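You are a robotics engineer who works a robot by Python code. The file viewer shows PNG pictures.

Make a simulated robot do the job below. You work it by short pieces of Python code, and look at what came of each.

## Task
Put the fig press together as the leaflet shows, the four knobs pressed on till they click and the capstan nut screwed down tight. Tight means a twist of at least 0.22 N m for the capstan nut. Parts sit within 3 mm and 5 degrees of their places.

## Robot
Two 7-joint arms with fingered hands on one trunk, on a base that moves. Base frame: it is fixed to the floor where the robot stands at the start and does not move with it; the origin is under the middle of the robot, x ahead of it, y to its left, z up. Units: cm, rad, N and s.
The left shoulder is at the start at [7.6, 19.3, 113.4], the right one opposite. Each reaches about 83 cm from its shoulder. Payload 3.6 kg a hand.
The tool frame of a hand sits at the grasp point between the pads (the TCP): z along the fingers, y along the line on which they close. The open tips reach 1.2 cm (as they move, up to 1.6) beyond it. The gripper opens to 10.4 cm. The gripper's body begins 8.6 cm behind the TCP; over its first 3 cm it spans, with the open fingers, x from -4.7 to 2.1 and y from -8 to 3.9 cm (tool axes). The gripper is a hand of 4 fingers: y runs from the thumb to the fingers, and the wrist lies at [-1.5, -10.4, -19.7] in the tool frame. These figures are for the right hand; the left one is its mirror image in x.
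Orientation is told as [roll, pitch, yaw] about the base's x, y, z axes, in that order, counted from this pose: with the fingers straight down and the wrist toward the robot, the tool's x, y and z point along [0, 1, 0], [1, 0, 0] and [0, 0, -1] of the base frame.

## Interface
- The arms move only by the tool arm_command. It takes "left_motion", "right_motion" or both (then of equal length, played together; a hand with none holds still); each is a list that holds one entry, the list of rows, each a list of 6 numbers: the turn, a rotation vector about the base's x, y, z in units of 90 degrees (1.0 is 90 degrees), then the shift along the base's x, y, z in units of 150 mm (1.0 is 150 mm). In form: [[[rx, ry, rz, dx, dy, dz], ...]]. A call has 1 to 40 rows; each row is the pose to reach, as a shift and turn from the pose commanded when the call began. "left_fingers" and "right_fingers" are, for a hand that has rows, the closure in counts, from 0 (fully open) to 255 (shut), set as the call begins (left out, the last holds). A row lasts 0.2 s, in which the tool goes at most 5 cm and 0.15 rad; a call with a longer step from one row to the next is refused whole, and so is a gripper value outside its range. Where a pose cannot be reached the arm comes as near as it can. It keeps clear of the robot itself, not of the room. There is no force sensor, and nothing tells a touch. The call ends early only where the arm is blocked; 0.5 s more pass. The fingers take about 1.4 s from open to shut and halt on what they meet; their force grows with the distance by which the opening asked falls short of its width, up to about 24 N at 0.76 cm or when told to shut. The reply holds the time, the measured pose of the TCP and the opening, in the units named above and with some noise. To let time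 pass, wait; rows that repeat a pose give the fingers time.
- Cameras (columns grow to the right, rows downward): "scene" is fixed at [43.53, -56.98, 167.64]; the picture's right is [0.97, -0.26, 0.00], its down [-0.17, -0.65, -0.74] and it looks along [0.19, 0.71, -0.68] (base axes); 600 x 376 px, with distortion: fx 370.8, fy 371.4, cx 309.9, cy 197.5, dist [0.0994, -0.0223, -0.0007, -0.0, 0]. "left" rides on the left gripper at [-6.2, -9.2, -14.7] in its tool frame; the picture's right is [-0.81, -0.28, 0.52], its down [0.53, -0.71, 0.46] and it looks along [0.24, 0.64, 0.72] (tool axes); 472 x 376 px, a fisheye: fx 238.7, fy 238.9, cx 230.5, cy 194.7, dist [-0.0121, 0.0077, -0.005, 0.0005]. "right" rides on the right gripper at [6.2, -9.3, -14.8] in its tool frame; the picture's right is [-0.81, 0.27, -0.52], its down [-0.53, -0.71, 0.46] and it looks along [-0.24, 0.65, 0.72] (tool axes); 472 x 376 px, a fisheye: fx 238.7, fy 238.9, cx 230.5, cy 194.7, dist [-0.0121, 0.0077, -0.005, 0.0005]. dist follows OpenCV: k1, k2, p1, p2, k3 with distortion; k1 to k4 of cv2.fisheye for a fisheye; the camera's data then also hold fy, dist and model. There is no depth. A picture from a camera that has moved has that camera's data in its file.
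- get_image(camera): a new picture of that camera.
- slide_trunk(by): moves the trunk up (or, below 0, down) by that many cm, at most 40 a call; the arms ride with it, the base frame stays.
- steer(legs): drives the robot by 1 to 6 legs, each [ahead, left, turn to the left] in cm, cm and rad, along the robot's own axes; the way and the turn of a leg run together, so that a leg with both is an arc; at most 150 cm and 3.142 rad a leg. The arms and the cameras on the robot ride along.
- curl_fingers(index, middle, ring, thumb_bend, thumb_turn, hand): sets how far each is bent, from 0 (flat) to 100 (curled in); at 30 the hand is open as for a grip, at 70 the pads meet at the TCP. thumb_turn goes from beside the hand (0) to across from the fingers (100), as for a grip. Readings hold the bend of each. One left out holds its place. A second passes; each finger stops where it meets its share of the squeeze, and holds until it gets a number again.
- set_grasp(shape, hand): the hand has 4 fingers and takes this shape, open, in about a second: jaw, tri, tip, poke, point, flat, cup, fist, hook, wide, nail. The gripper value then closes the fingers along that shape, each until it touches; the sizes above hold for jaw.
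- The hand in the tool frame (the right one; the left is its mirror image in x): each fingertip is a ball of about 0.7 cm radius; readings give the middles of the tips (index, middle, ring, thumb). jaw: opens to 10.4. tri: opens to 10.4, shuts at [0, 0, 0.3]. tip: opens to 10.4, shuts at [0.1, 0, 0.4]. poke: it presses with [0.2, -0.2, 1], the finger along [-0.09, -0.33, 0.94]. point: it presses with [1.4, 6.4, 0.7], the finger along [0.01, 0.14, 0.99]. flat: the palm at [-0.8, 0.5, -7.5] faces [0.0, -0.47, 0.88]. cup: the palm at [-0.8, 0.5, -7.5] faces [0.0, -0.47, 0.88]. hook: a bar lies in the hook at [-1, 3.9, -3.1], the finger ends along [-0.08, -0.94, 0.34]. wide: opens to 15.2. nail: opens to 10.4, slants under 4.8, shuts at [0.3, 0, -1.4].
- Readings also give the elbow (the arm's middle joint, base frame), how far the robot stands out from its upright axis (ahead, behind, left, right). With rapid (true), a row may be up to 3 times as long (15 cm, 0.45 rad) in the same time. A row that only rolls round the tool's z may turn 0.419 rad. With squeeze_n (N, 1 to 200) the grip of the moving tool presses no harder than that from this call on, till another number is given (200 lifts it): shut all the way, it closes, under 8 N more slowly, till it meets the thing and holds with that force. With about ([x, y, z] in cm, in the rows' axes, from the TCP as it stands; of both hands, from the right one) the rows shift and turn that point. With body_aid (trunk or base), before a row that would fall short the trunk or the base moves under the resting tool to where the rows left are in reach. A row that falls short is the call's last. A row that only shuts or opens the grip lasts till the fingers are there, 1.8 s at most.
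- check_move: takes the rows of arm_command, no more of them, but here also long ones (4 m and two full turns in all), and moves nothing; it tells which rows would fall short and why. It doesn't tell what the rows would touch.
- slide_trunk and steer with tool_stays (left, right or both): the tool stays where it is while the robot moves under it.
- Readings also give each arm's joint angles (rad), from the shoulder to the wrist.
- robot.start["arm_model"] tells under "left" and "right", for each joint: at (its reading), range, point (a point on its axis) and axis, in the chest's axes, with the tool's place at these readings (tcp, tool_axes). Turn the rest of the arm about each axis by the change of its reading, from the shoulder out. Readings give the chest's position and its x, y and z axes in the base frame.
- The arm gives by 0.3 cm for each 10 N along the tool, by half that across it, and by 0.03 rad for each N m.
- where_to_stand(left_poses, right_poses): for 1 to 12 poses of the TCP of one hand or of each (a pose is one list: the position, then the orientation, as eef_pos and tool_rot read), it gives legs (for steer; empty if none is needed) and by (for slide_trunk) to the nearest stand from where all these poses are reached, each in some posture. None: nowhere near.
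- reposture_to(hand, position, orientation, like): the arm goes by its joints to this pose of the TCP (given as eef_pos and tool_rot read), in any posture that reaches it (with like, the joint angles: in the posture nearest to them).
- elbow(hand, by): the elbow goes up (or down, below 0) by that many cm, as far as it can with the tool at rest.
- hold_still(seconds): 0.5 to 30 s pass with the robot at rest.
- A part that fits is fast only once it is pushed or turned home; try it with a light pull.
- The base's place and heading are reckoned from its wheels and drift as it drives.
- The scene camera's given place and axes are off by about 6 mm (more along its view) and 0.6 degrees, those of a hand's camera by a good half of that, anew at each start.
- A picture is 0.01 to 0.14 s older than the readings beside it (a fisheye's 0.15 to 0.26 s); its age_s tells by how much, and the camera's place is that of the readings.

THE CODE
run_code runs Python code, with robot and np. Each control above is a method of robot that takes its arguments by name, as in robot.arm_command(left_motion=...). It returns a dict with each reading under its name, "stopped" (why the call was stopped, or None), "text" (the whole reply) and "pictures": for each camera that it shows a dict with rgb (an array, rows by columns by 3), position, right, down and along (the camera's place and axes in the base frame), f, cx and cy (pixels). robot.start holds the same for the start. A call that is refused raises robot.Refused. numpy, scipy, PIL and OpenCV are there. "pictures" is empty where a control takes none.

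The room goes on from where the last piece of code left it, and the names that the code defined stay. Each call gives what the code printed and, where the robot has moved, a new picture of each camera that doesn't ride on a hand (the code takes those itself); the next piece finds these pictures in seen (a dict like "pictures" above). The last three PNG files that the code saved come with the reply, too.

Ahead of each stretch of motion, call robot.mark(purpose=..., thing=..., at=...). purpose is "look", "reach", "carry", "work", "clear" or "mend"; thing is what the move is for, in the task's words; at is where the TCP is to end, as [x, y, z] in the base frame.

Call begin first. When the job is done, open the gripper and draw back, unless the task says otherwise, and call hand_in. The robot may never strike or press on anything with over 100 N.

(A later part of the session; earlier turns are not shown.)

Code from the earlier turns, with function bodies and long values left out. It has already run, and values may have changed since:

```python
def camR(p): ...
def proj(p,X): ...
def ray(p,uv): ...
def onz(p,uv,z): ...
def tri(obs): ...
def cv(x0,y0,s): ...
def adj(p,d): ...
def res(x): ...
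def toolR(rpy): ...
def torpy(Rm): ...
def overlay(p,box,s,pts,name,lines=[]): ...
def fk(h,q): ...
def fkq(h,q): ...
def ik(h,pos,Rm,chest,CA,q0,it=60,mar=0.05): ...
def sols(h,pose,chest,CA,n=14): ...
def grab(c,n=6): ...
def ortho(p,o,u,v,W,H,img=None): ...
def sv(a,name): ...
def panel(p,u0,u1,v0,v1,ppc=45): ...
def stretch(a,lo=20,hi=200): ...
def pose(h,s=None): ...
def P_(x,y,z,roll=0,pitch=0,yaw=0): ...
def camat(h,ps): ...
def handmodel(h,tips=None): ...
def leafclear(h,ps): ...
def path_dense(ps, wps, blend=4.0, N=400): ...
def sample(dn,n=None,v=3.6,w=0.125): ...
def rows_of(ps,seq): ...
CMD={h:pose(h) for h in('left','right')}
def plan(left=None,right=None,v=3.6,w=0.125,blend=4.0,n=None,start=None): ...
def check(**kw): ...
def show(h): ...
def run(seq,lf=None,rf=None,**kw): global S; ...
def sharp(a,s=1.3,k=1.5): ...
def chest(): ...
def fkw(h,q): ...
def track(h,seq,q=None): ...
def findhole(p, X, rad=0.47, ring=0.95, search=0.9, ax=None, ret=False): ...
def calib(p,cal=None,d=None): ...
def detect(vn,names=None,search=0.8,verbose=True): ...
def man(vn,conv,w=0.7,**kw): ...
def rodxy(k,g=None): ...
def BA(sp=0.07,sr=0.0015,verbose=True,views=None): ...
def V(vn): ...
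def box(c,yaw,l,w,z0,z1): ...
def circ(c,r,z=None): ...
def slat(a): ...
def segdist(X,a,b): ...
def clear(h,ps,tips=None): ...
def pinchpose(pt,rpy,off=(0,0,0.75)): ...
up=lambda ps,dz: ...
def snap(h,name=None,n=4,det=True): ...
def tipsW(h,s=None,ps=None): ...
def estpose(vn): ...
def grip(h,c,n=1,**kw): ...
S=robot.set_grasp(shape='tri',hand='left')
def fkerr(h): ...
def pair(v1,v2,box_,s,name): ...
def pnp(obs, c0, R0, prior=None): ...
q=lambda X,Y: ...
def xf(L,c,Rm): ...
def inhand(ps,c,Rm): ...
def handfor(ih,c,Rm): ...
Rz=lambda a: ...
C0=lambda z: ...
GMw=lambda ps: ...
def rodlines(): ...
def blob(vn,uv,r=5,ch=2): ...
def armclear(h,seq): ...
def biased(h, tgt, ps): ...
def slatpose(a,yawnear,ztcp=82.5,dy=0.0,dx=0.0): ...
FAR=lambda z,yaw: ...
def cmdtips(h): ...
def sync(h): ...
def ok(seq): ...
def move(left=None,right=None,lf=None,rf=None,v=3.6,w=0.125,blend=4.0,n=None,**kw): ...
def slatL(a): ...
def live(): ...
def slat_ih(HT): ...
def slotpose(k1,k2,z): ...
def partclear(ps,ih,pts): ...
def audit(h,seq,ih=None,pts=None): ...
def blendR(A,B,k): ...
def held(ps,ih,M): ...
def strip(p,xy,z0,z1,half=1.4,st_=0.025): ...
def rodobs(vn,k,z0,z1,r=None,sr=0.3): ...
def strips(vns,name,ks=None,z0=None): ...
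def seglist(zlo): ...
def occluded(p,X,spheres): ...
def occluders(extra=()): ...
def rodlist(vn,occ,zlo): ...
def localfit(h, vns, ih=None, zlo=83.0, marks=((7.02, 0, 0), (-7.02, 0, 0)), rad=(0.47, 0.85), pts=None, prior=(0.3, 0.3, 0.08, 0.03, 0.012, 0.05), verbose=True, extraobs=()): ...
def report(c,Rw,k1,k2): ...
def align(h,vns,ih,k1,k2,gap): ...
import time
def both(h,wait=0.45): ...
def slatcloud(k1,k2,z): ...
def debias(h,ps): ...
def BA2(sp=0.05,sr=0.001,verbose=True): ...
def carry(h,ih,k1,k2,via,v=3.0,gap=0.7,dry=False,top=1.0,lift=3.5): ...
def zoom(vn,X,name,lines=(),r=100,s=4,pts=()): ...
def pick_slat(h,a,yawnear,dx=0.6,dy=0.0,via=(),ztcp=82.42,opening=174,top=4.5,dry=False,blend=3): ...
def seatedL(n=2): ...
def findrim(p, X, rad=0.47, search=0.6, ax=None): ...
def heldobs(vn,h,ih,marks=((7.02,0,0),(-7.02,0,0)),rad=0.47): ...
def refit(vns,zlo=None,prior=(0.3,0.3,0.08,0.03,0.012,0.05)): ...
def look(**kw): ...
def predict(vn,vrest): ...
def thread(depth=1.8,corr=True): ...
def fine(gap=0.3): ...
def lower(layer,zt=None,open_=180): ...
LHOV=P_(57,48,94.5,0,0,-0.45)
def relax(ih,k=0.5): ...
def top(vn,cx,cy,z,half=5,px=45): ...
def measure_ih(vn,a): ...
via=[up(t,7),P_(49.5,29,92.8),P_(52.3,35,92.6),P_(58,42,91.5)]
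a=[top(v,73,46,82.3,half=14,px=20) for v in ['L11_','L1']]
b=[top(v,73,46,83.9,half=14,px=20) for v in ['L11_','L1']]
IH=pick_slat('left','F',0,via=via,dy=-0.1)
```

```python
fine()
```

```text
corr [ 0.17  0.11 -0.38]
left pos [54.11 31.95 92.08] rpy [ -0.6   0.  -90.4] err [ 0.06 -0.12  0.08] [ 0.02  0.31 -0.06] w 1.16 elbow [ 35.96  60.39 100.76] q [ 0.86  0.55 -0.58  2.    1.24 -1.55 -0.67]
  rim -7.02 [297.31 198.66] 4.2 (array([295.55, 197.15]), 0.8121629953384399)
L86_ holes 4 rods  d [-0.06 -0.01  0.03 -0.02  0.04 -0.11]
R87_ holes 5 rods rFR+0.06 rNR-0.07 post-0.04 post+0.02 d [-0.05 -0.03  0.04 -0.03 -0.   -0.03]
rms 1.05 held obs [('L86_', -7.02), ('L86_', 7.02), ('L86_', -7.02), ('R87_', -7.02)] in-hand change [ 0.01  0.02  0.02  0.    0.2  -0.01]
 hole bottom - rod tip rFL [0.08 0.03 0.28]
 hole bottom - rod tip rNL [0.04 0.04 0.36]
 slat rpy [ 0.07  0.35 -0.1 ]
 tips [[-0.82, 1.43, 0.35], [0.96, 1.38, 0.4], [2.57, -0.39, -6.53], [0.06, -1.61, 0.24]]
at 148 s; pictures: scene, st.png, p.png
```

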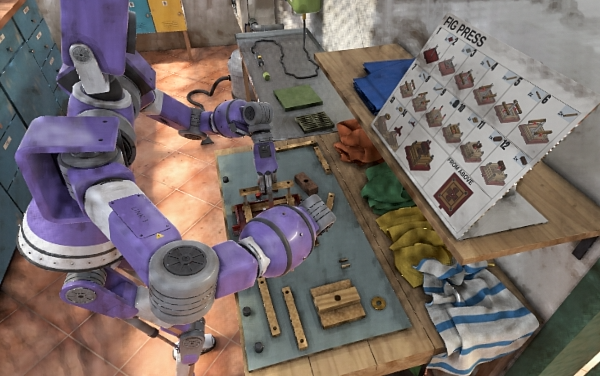

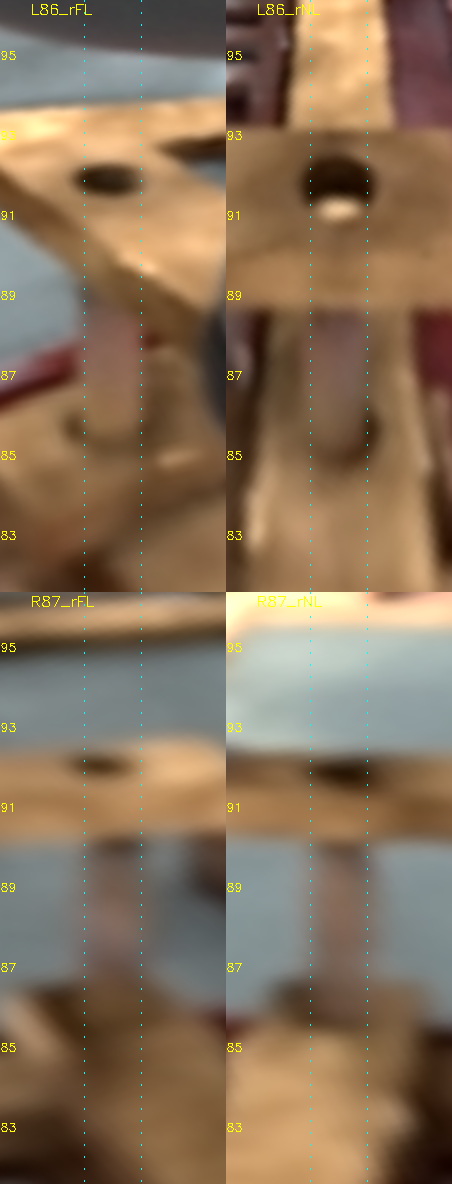

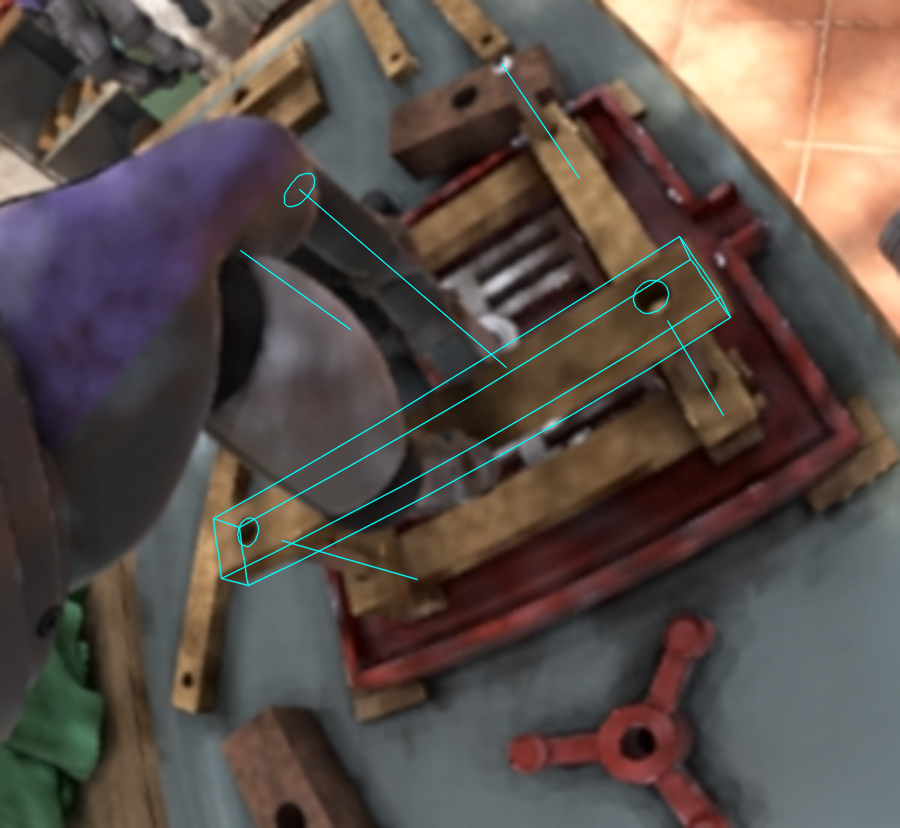

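```python
thread()
```

```text
corr [-0.07 -0.03 -0.21]
left pos [54.09 31.9  90.08] rpy [ -0.2  -0.1 -90.3] err [ 0.11 -0.13  0.09] [-0.03  0.25 -0.07] w 1.16 elbow [ 34.69  60.22 100.4 ] q [ 0.82  0.55 -0.59  1.98  1.21 -1.5  -0.71]
 tips [[-0.82, 1.43, 0.35], [0.96, 1.38, 0.4], [2.57, -0.39, -6.53], [0.06, -1.61, 0.24]] fk [ 0.1  -0.14  0.09]
at 149 s; pictures: scene, p.png, o.png
```

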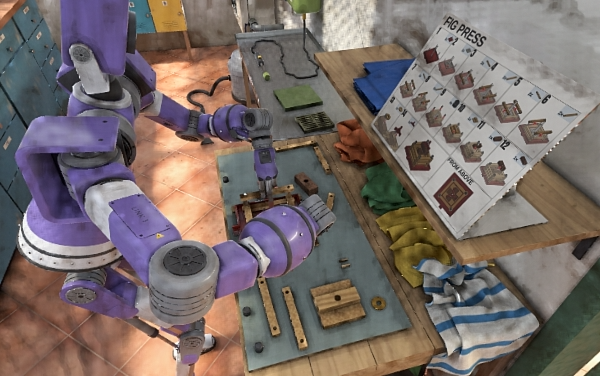

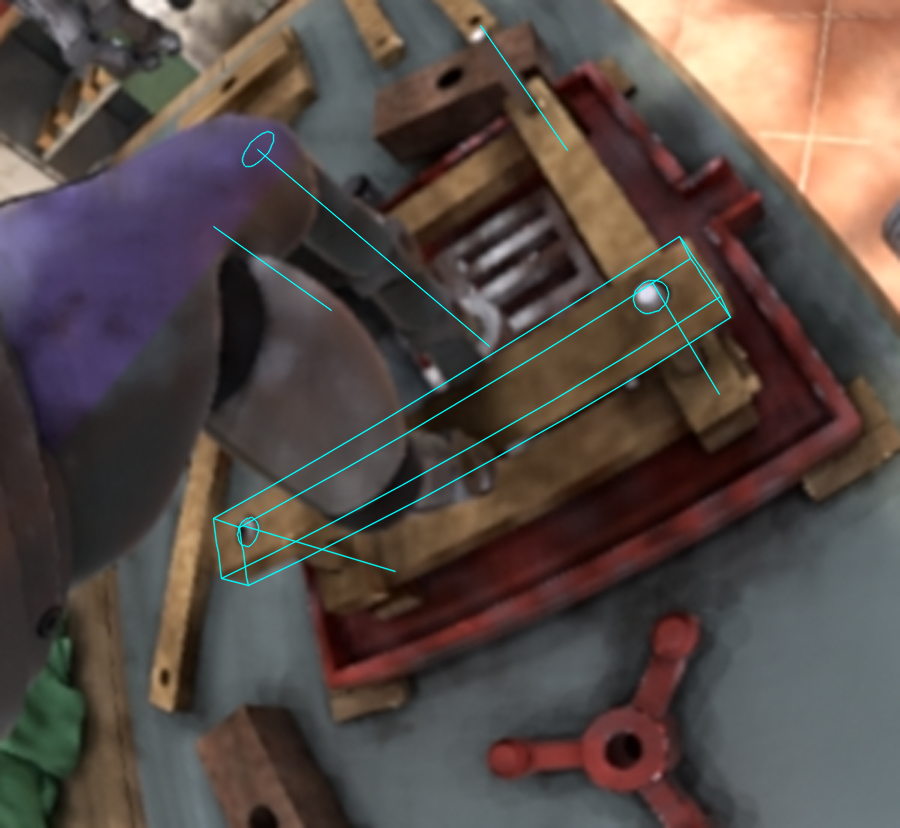

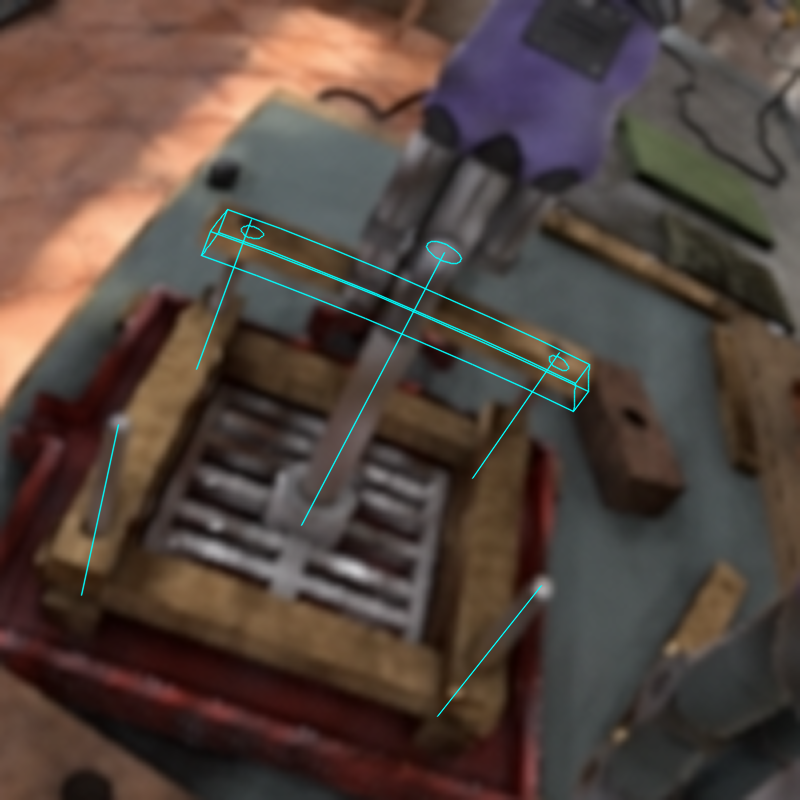

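```python
lower(4)
t=CMD['left']; seq=plan(left=[up(t,6.5),LHOV]); audit('left',seq); assert ok(seq); run(seq)
print(pick_slat('right','K',0,via=[],dry=True))
```

```text
left pos [54.03 31.98 87.  ] rpy [ -0.2  -0.2 -90.3] err [ 0.05 -0.05 -0.07] [-0.14  0.25 -0.07] w 1.17 elbow [33.73 60.02 99.46] q [ 0.78  0.55 -0.62  1.93  1.18 -1.44 -0.78]
 tips [[-0.82, 1.43, 0.35], [0.96, 1.38, 0.4], [2.57, -0.39, -6.53], [0.06, -1.61, 0.24]] fk [ 0.09 -0.08  0.05]
left pos [54.03 32.03 86.98] rpy [ -0.2  -0.1 -90.3] err [ 0.05 -0.   -0.09] [-0.03  0.25 -0.07] w 3.08 elbow [33.73 60.02 99.46] q [ 0.78  0.55 -0.61  1.93  1.18 -1.44 -0.78]
left hand [1.4, 1.6, 3.3, 5.0, 5.8, 6.6, 7.8, 8.9, 10.2, 11.9, 13.1, 13.8]
left pos [57.01 48.23 94.73] rpy [ -0.1  -0.1 -25.6] err [0.01 0.23 0.23] [-0.1  -0.08  0.23] w 3.07 elbow [ 25.6   67.81 102.03] q [ 0.46  0.8  -0.1   2.28  0.84 -1.42  0.17]
right hand [11.2, 11.6, 12.2, 13.0, 13.9, 14.9, 16.0, 17.0, 17.7, 18.4, 17.5, 16.9, 16.6, 16.4]
True
at 154 s; pictures: scene
```

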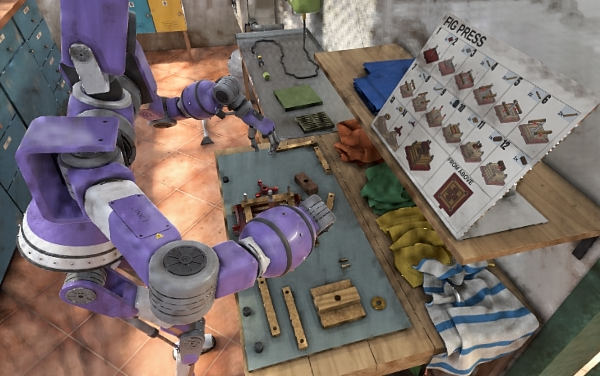

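```python
ZLO=87.2
IH=pick_slat('right','K',0,via=[])
carry('right',relax(IH),'rNR','rFR',via=[(51,3,92,.3),(54,13,94,.9)],dry=True)
```

```text
right hand [11.2, 11.6, 12.2, 13.0, 13.9, 14.9, 16.0, 17.0, 17.7, 18.4, 17.5, 16.9, 16.6, 16.4]
right pos [47.72 -2.6  82.41] rpy [-0.1 -0.1  3.3] err [-0.06  0.12  0.1 ] [-0.05 -0.12  0.22] w 3.31 elbow [ 25.05 -23.83 119.72] q [ 1.36  1.47 -1.92  2.31 -0.01 -0.79  1.56]
 tips [[0.94, 2.28, 0.38], [-0.93, 2.39, 0.37], [-2.53, -0.68, -5.59], [-0.08, -2.33, 0.34]]
right pos [47.68 -2.56 82.45] rpy [0.  0.  3.3] err [-0.1   0.16  0.14] [0.   0.   0.22] w 0.94 elbow [ 24.67 -24.01 119.81] q [ 1.36  1.47 -1.92  2.31 -0.   -0.79  1.56]
 tips [[0.82, 1.11, 0.42], [-1.17, 1.17, 0.43], [-2.52, -0.72, -6.31], [-0.06, -1.8, 0.41]]
R90_ holes 1 rods rNR-0.03 rNR-0.01 post+0.01 d [-0.01  0.03 -0.03  0.01  0.02  0.03]
rms 0.30 held obs [] in-hand change 
 holes [(array([-0.34, -0.15,  0.  ]), 0.92), (array([-0.83, -0.26,  0.  ]), 0.98)]
est-cmd [-0.15  0.21  0.23]
 in tool [array([ 6.2 , -0.03,  0.19]), array([-7.89, -0.59,  0.19])] 14.102240415130648
right hand [17.0, 17.9, 16.5, 15.0, 13.7, 12.6, 11.4, 10.4, 9.4, 8.5, 7.7, 7.0, 6.4, 4.9, 2.4, 1.8, 1.8, 1.8]
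right part [12.8, 12.1, 10.6, 9.3, 8.2, 7.1, 6.3, 5.7, 5.1, 4.7, 4.3, 4.0, 3.6, 2.0, 1.4, 0.5, 0.4, 0.4]
q4 [2.35, 2.4, 2.41, 2.42, 2.41, 2.39, 2.36, 2.33, 2.29, 2.25, 2.21, 2.16, 2.11, 2.07, 2.03, 2.02, 2.01, 2.01]
[54.04 18.22 92.29] [ 0.   -0.   91.11] True
at 159 s; pictures: scene, p.png
```

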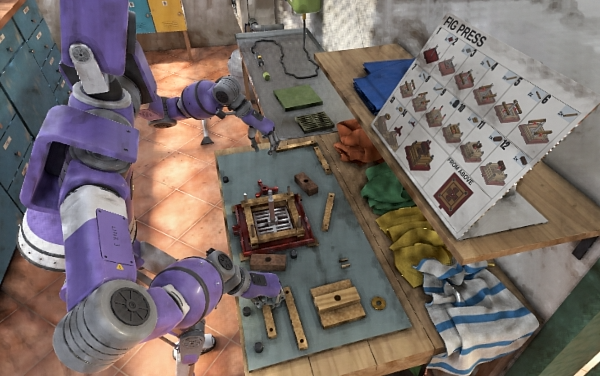

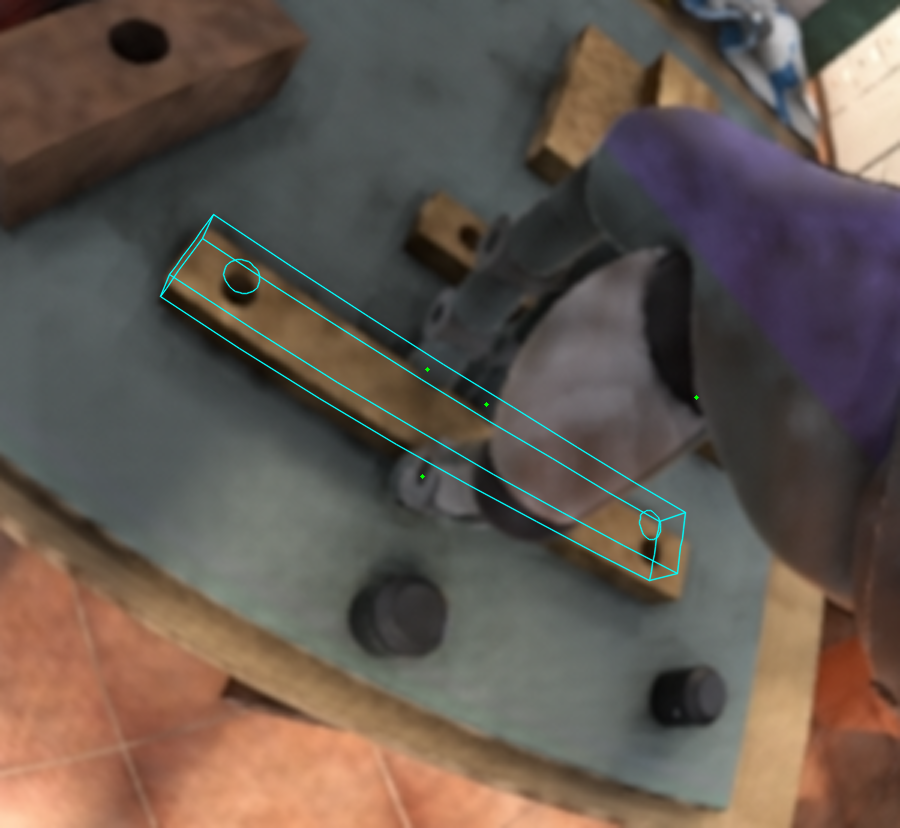

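```python
carry('right',relax(IH),'rNR','rFR',via=[(51,3,92,.3),(54,13,94,.9)])
```

```text
right hand [17.0, 17.9, 16.5, 15.0, 13.7, 12.6, 11.4, 10.4, 9.4, 8.5, 7.7, 7.0, 6.4, 4.9, 2.4, 1.8, 1.8, 1.8]
right part [12.8, 12.1, 10.6, 9.3, 8.2, 7.1, 6.3, 5.7, 5.1, 4.7, 4.3, 4.0, 3.6, 2.0, 1.4, 0.5, 0.4, 0.4]
q4 [2.35, 2.4, 2.41, 2.42, 2.41, 2.39, 2.36, 2.33, 2.29, 2.25, 2.21, 2.16, 2.11, 2.07, 2.03, 2.02, 2.01, 2.01]
[54.04 18.22 92.29] [ 0.   -0.   91.11] True
right pos [54.05 18.14 92.16] rpy [-0.2  0.2 91.1] err [ 0.01 -0.08 -0.13] [-0.23 -0.18 -0.01] w 0.86 elbow [ 41.13 -16.29 119.29] q [ 1.74  0.92 -1.72  2.02  1.7  -0.79 -0.65]
R91_ holes 2 rods rNL+0.00 d [ 0.04  0.01 -0.03  0.01  0.   -0.05]
L92_ holes 5 rods rNL+0.00 rNR+0.02 post+0.01 post-0.03 d [-0.05 -0.05  0.11  0.01 -0.02  0.01]
rms 0.57 held obs [('R91_', 7.02), ('R91_', -7.02), ('L92_', 7.02), ('L92_', -7.02)] in-hand change [-0.19  0.04 -0.02 -0.09  0.52  3.65]
 hole bottom - rod tip rNR [ 0.18 -0.51  0.48]
 hole bottom - rod tip rFR [0.18 0.36 0.62]
 slat rpy [   0.12    0.56 -176.46]
 tips [[0.48, 1.04, 0.41], [-1.09, 1.11, 0.37], [-2.44, -0.33, -6.6], [-0.36, -1.74, 0.33]]
at 163 s; pictures: scene, st.png, p.png
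```

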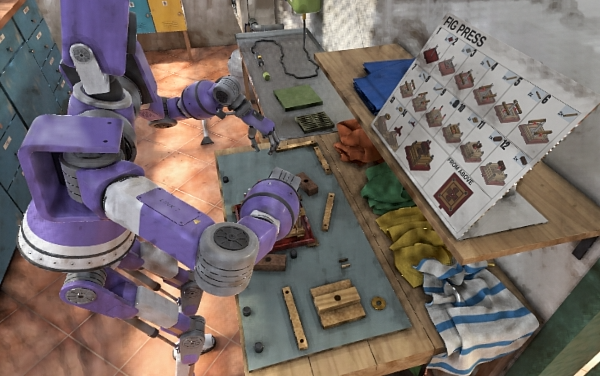

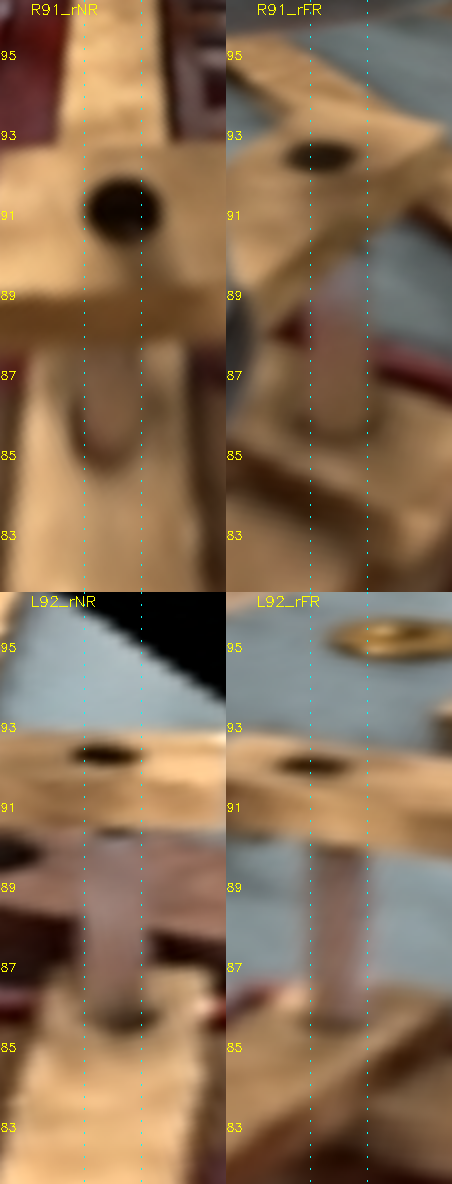

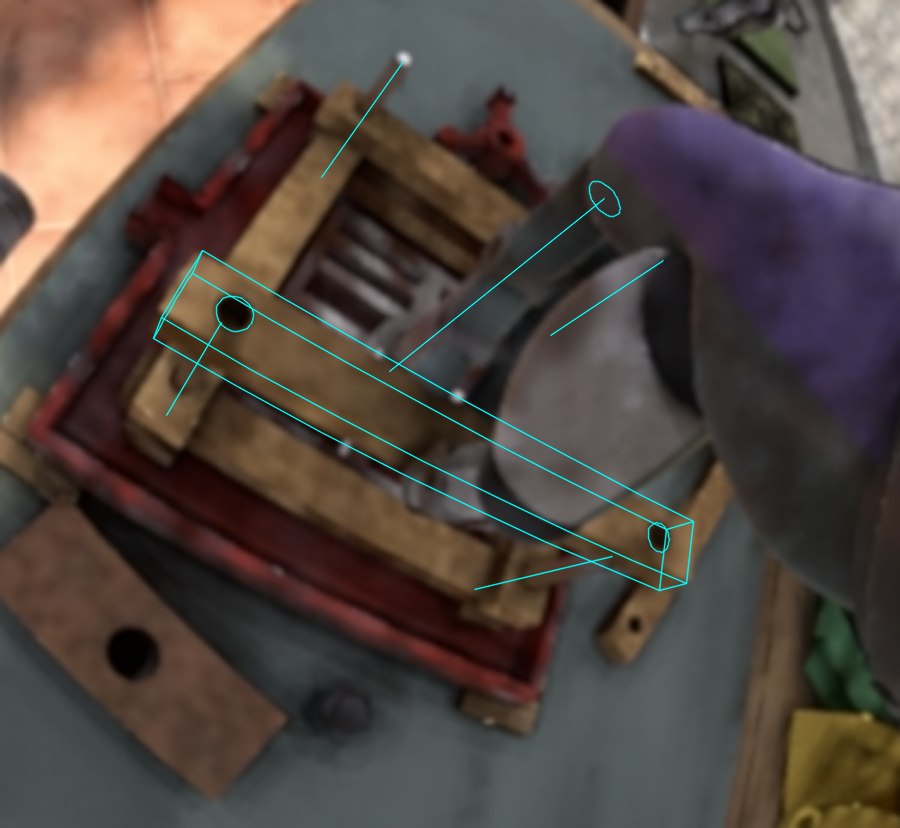

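```python
fine(0.35)
```

```text
corr [-0.14  0.14 -0.19]
right pos [53.88 18.48 92.05] rpy [ 0.6 -0.1 87.8] err [-0.02  0.13 -0.05] [-0.03  0.07  0.24] w 0.86 elbow [ 41.19 -16.65 118.9 ] q [ 1.73  0.92 -1.73  2.03  1.66 -0.77 -0.56]
R93_ holes 2 rods rNL-0.01 d [-0.12  0.06 -0.04 -0.02  0.03  0.05]
L94_ holes 6 rods post+0.01 post-0.05 d [-0.03 -0.07  0.08  0.03 -0.03  0.04]
rms 0.55 held obs [('R93_', 7.02), ('R93_', -7.02), ('L94_', 7.02), ('L94_', -7.02)] in-hand change [ 0.06 -0.03  0.06  0.    0.09 -0.33]
 hole bottom - rod tip rNR [-0.02  0.11  0.37]
 hole bottom - rod tip rFR [0.02 0.11 0.33]
 slat rpy [ -0.1   -0.15 179.93]
 tips [[0.48, 1.04, 0.41], [-1.09, 1.11, 0.37], [-2.44, -0.33, -6.6], [-0.36, -1.74, 0.33]]
at 164 s; pictures: scene, st.png, p.png
```

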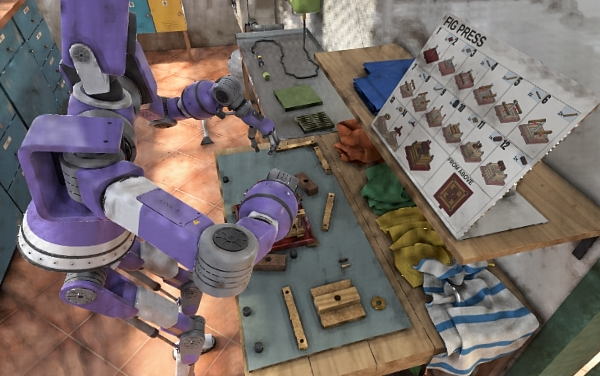

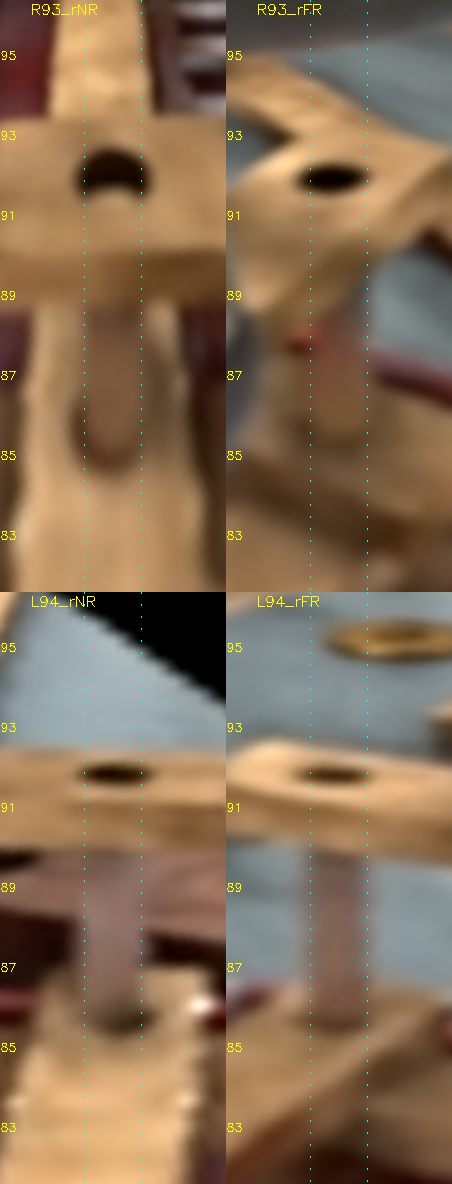

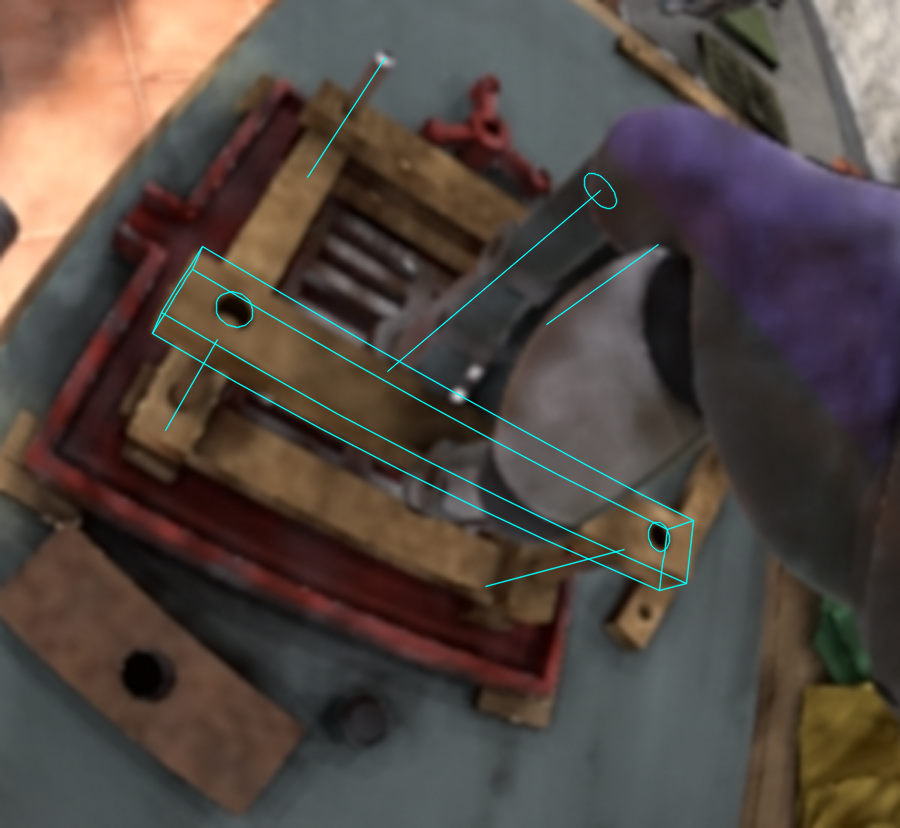

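```python
thread()
```

```text
corr [-0.   -0.11 -0.24]
right pos [53.92 18.28 90.14] rpy [ 0.3 -0.1 87.5] err [0.02 0.04 0.08] [ 0.11 -0.07 -0.03] w 0.78 elbow [ 41.4  -16.34 117.92] q [ 1.69  0.92 -1.74  2.    1.63 -0.73 -0.58]
 tips [[0.98, 0.99, 0.35], [-0.97, 1.15, 0.4], [-2.44, -0.33, -6.6], [-0.19, -1.8, 0.4]] fk [0.18 0.08 0.12]
at 165 s; pictures: scene, p.png, o.png
```

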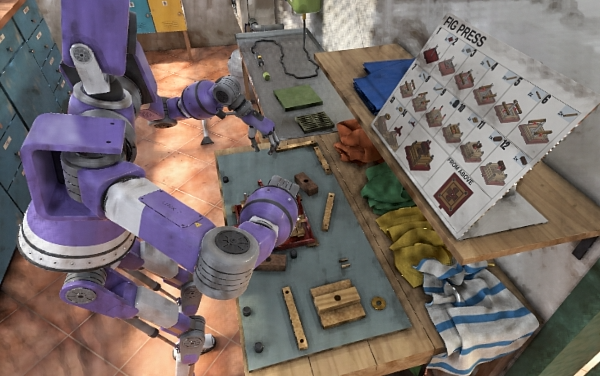

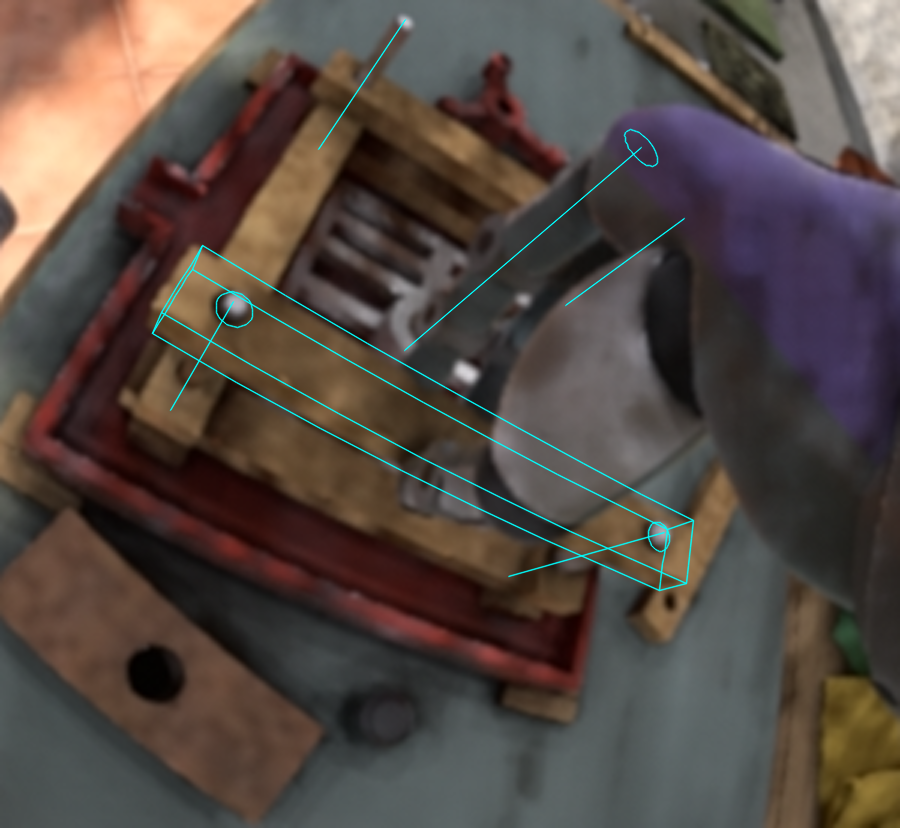

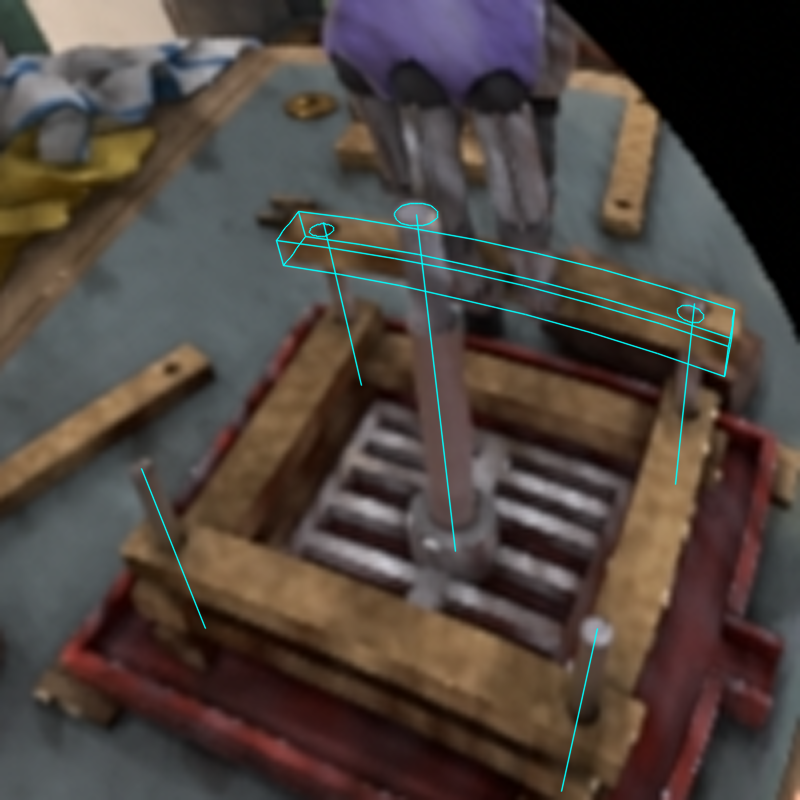

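```python
lower(4)
t=CMD['right']
via=[up(t,6.3),P_(64,15,93.5,0,0,0.6),P_(72,22,90.5,0,0,-0.2)]
print(pick_slat('right','G',0,via=via,dry=True))
for dx in(0,0.6,-0.6):
    ps=(np.array([61.74,25.06+dx,88.3]),toolR([0,0,0])); print(dx,clear('right',ps,S['right_fingertips']))
```

```text
right pos [53.81 18.24 87.07] rpy [ 0.3 -0.2 87.7] err [-0.09 -0.   -0.04] [ 0.17 -0.07  0.15] w 0.97 elbow [ 41.13 -15.74 116.52] q [ 1.63  0.89 -1.75  1.96  1.6  -0.69 -0.62]
 tips [[0.2, 1.15, 0.44], [-1.05, 1.05, 0.35], [-2.44, -0.33, -6.6], [-0.25, -1.82, 0.23]] fk [0.06 0.05 0.11]
right pos [53.98 18.31 87.11] rpy [ 0.5 -0.1 87.6] err [0.08 0.07 0.  ] [0.06 0.11 0.03] w 3.24 elbow [ 40.9  -15.41 116.51] q [ 1.63  0.9  -1.75  1.96  1.6  -0.69 -0.62]
right hand [1.3, 1.3, 1.8, 2.7, 2.5, 1.7, 1.7, 1.8, 2.7, 3.7, 2.8, 2.5, 3.0, 4.2, 5.7, 7.4, 8.8, 8.3, 7.1, 6.4, 5.8, 5.5]
True
0 {'rNL': 10.9, 'rFL': 5.4, 'rFR': 4.6, 'rNR': 11.6, 'post': 2.2}
0.6 {'rNL': 10.8, 'rFL': 4.8, 'rFR': 5.1, 'rNR': 11.8, 'post': 2.2}
-0.6 {'rNL': 10.9, 'rFL': 6.0, 'rFR': 4.1, 'rNR': 11.4, 'post': 2.2}
at 168 s; pictures: scene
```

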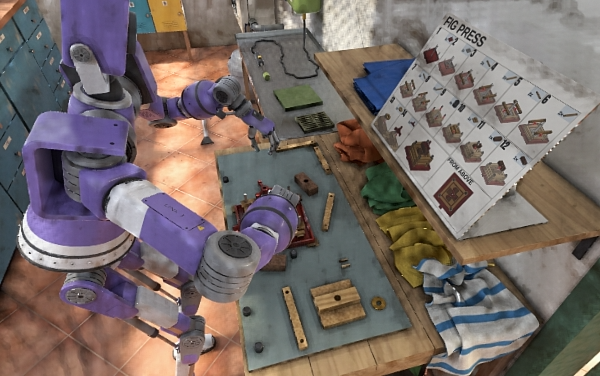

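```python
via=[up(t,6.8),P_(64,15,94,0,0,0.6),P_(72,22,90.5,0,0,-0.2)]
IH=pick_slat('right','G',0,via=via)
carry('right',relax(IH),'rFL','rFR',via=[(70.5,25.5,93.3,.7)],dry=True)
```

```text
right hand [1.3, 1.3, 1.9, 2.7, 3.0, 2.2, 2.2, 2.3, 3.0, 4.0, 3.1, 2.7, 3.1, 4.2, 5.7, 7.4, 8.8, 8.3, 7.2, 6.4, 5.8, 5.5]
right pos [73.78 26.69 82.35] rpy [ -0.3   0.1 -25.4] err [0.11 0.12 0.04] [-0.21  0.23 -0.14] w 3.45 elbow [ 48.79   6.4  109.76] q [ 1.49  0.11 -1.6   1.16  0.53 -1.36  1.69]
 tips [[0.91, 2.42, 0.31], [-0.87, 2.45, 0.4], [-2.58, -0.69, -5.64], [-0.05, -2.5, 0.32]]
right pos [73.77 26.68 82.36] rpy [ -0.2   0.1 -25.4] err [0.1  0.11 0.05] [-0.11  0.18 -0.14] w 1.49 elbow [ 48.96   6.33 110.02] q [ 1.49  0.11 -1.6   1.16  0.53 -1.36  1.7 ]
 tips [[0.82, 1.46, 0.37], [-0.84, 1.29, 0.27], [-2.45, -0.64, -5.85], [0.01, -1.62, 0.34]]
R97_ holes 1 rods  d [ 0.2   0.12  0.05  0.03 -0.04 -0.01]
rms 0.87 held obs [] in-hand change 
 holes [(array([-0.13,  0.16,  0.  ]), 0.93), (array([-0.48,  0.1 ,  0.  ]), 0.97)]
est-cmd [0.03 0.3  0.3 ]
 in tool [array([6.35, 0.05, 0.24]), array([-7.86, -0.22,  0.3 ])] 14.211343733909281
right hand [6.3, 7.6, 8.6, 8.8, 7.9, 6.6, 5.4, 3.5, 3.1, 3.0, 3.0]
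right part [6.5, 6.4, 6.2, 6.1, 5.2, 3.3, 1.4, 1.3, 0.5, 0.4, 0.4]
q4 [1.2, 1.29, 1.43, 1.55, 1.69, 1.82, 1.94, 2.01, 2.01, 2.01, 2.01]
[61.72 25.63 92.32] [-0.22  0.    0.5 ] True
at 174 s; pictures: scene, p.png
```

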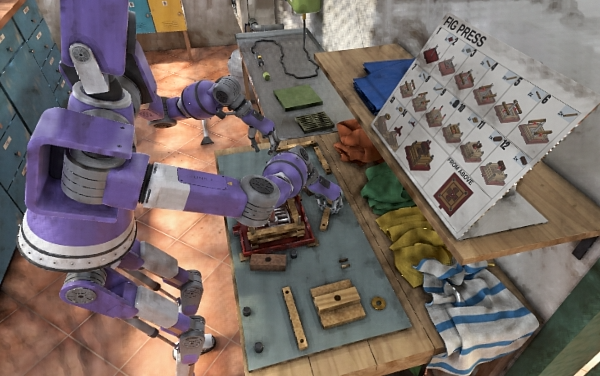

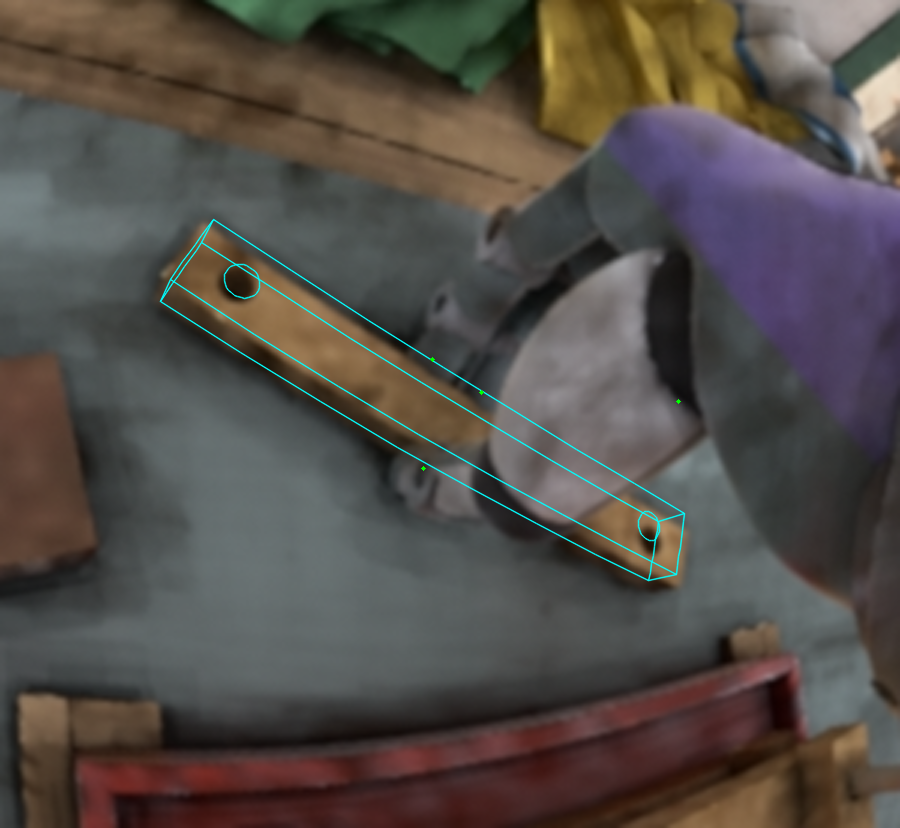

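```python
carry('right',relax(IH),'rFL','rFR',via=[(70.5,25.5,93.3,.7)],v=2.7)
```

```text
right hand [6.2, 7.4, 8.3, 8.9, 8.5, 7.4, 6.3, 5.1, 3.4, 3.1, 3.0, 3.0]
right part [6.5, 6.5, 6.3, 6.2, 5.8, 4.5, 2.7, 1.3, 1.2, 0.5, 0.4, 0.4]
q4 [1.2, 1.27, 1.39, 1.5, 1.62, 1.74, 1.85, 1.95, 2.02, 2.01, 2.01, 2.01]
[61.72 25.63 92.32] [-0.22  0.    0.5 ] True
right pos [61.69 25.76 92.24] rpy [-0.2 -0.2  0.4] err [-0.03  0.13 -0.08] [ 0.05 -0.17 -0.1 ] w 1.24 elbow [ 48.45  -4.9  114.04] q [ 1.62  0.47 -1.62  2.02  0.57 -1.53  1.59]
R98_ holes 3 rods post-0.04 post+0.07 d [ 0.02 -0.07  0.03 -0.02 -0.02 -0.1 ]
L99_ holes 5 rods rNL-0.04 rNR-0.01 post+0.01 post-0.04 d [-0.04 -0.08  0.09  0.02 -0.03  0.01]
rms 0.54 held obs [('R98_', 7.02), ('R98_', -7.02), ('L99_', 7.02)] in-hand change [ 0.02  0.03  0.05  0.04  0.3  -2.33]
 hole bottom - rod tip rFL [ 0.06 -0.01  0.62]
 hole bottom - rod tip rFR [-0.53 -0.04  0.63]
 slat rpy [-0.27  0.03 87.53]
 tips [[0.92, 1.23, 0.21], [-0.76, 1.25, 0.37], [-2.53, -0.38, -6.63], [0.01, -1.62, 0.34]]
at 177 s; pictures: scene, st.png, p.png
```

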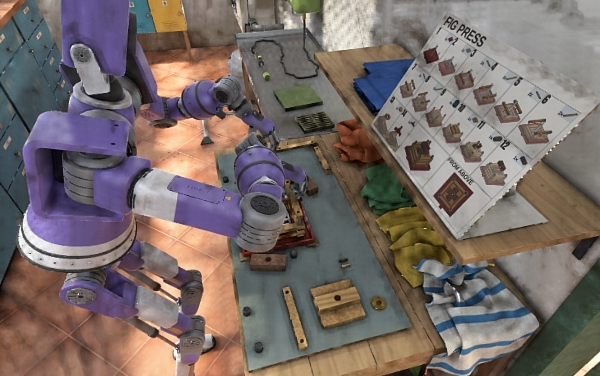

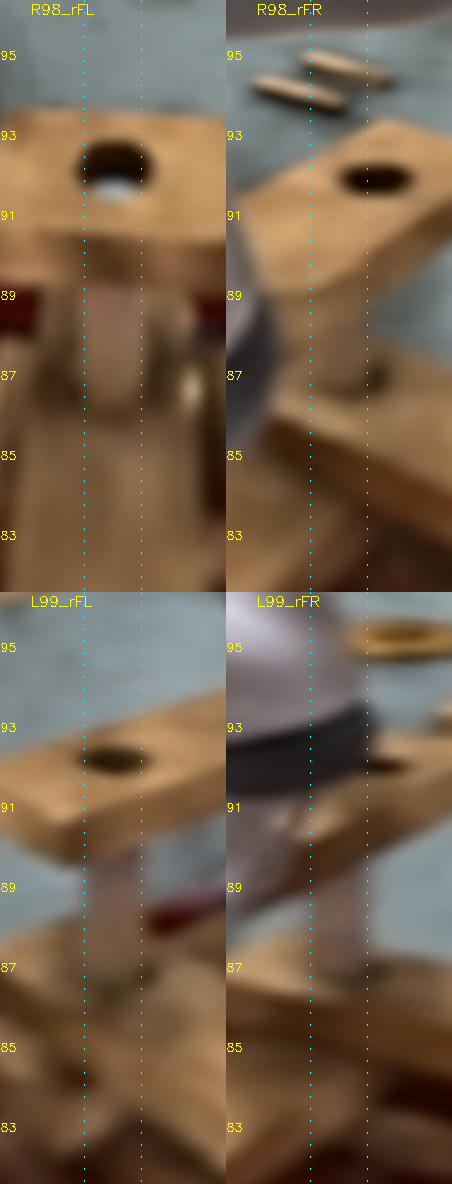

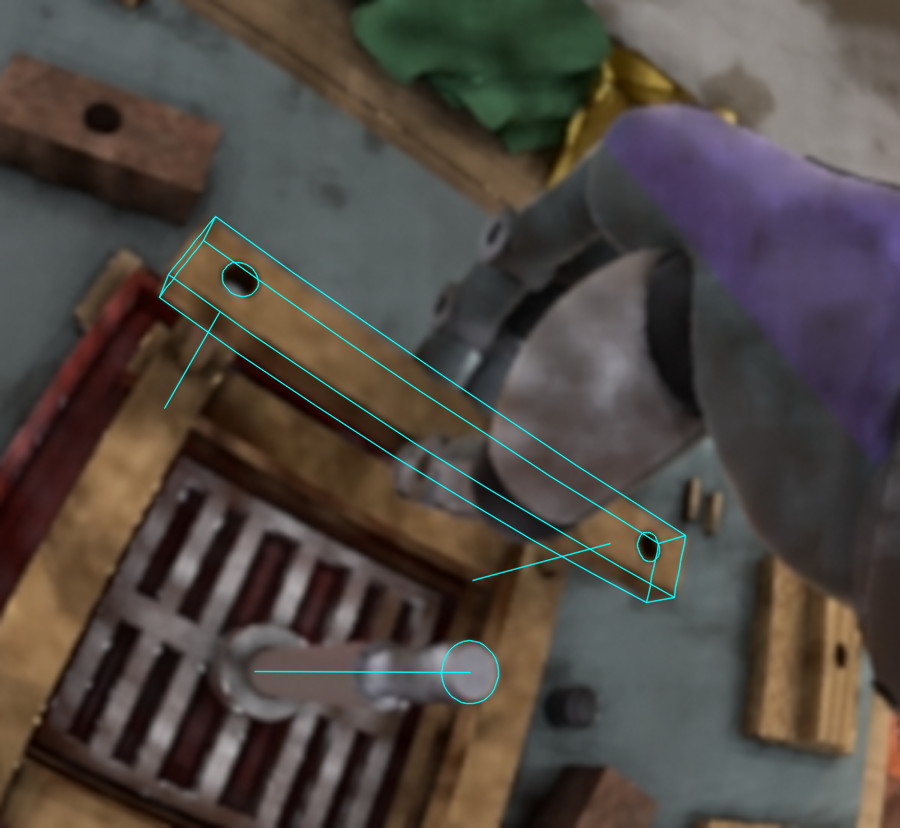

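```python
fine(0.35)
```

```text
corr [ 0.21  0.03 -0.27]
right pos [61.95 25.66 92.08] rpy [0.1 0.3 3. ] err [0.01 0.   0.03] [0.23 0.03 0.1 ] w 1.25 elbow [ 48.27  -5.12 114.37] q [ 1.62  0.48 -1.62  2.01  0.58 -1.48  1.54]
R100_ holes 3 rods rNL-0.01 post-0.06 post+0.01 d [-0.03  0.12  0.14  0.05  0.01 -0.02]
L101_ holes 5 rods rNL-0.02 rNR+0.03 post+0.01 post-0.01 d [-0.03 -0.09  0.06  0.03 -0.03  0.03]
rms 0.57 held obs [('R100_', 7.02), ('R100_', -7.02), ('L101_', 7.02)] in-hand change [-0.03 -0.01 -0.02  0.1  -0.62  3.77]
 hole bottom - rod tip rFL [-0.51  0.04  0.47]
 hole bottom - rod tip rFR [0.41 0.04 0.33]
 slat rpy [ 0.35 -0.6  93.71]
 tips [[0.92, 1.23, 0.21], [-0.76, 1.25, 0.37], [-2.53, -0.38, -6.63], [-0.1, -1.56, 0.25]]
at 177 s; pictures: scene, st.png, p.png
```

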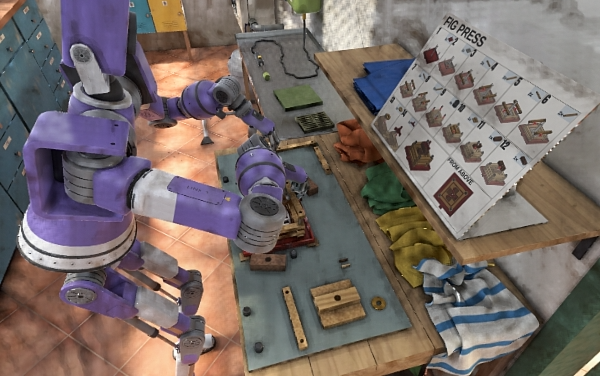

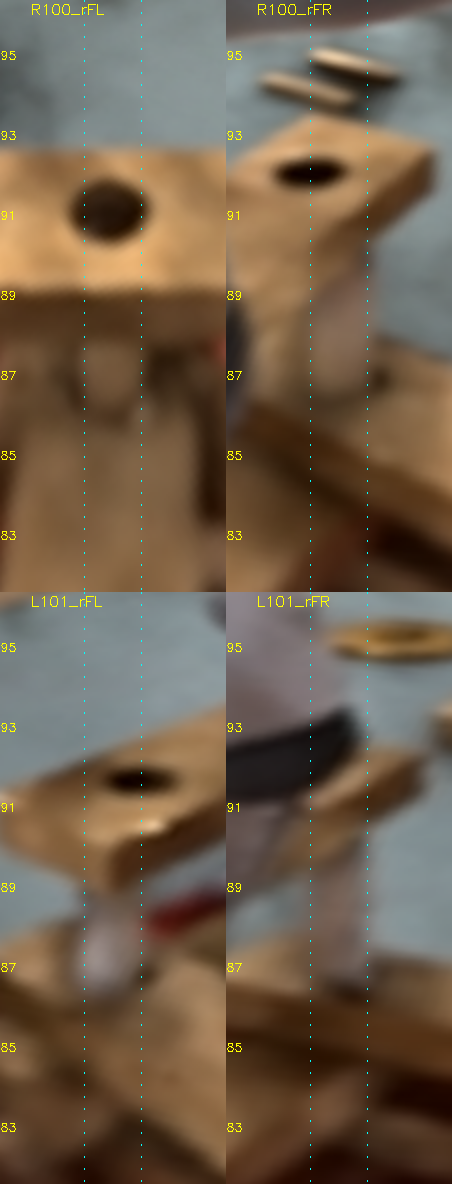

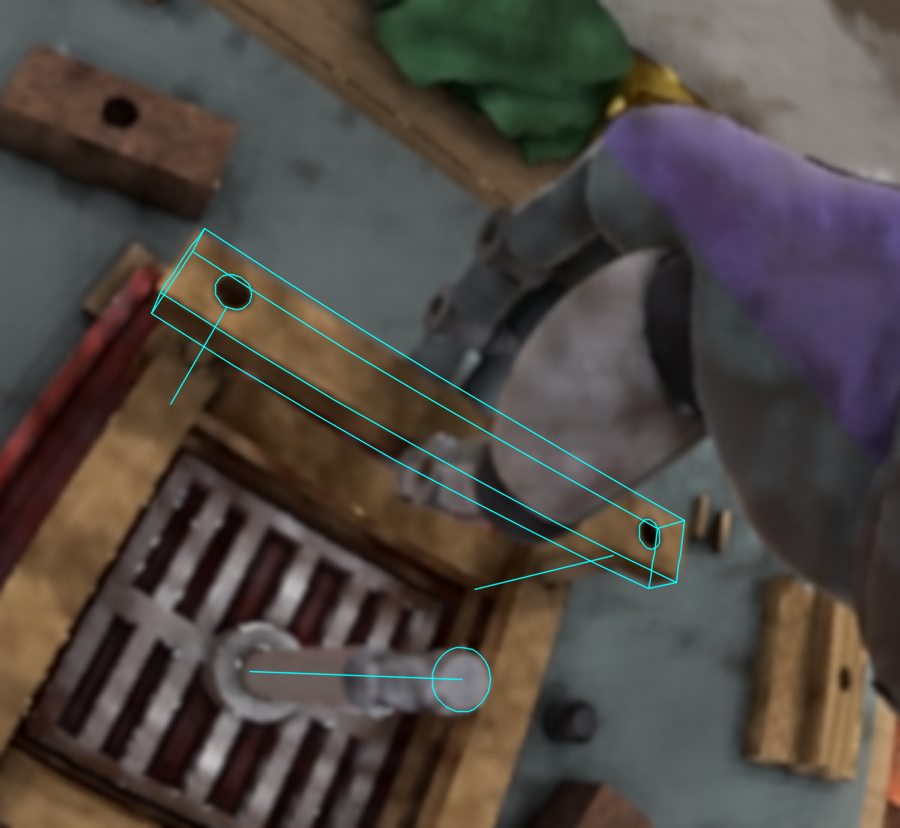

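```python
time.sleep(1.0); look()
```

```text
R102_ holes 3 rods rNL-0.01 post-0.06 post-0.01 d [-0.04  0.12  0.15  0.05  0.01 -0.04]
L103_ holes 5 rods rNL-0.01 rNR+0.03 post+0.01 post+0.01 d [-0.03 -0.1   0.06  0.03 -0.03  0.03]
rms 0.52 held obs [('R102_', 7.02), ('R102_', -7.02), ('L103_', 7.02)] in-hand change [ 0.   -0.   -0.    0.   -0.03  0.01]
 hole bottom - rod tip rFL [-0.52  0.04  0.48]
 hole bottom - rod tip rFR [0.39 0.04 0.33]
 slat rpy [ 0.35 -0.63 93.7 ]
 tips [[0.92, 1.23, 0.21], [-0.76, 1.25, 0.37], [-2.53, -0.38, -6.63], [-0.1, -1.56, 0.25]]
at 177 s; pictures: st.png, p.png
```

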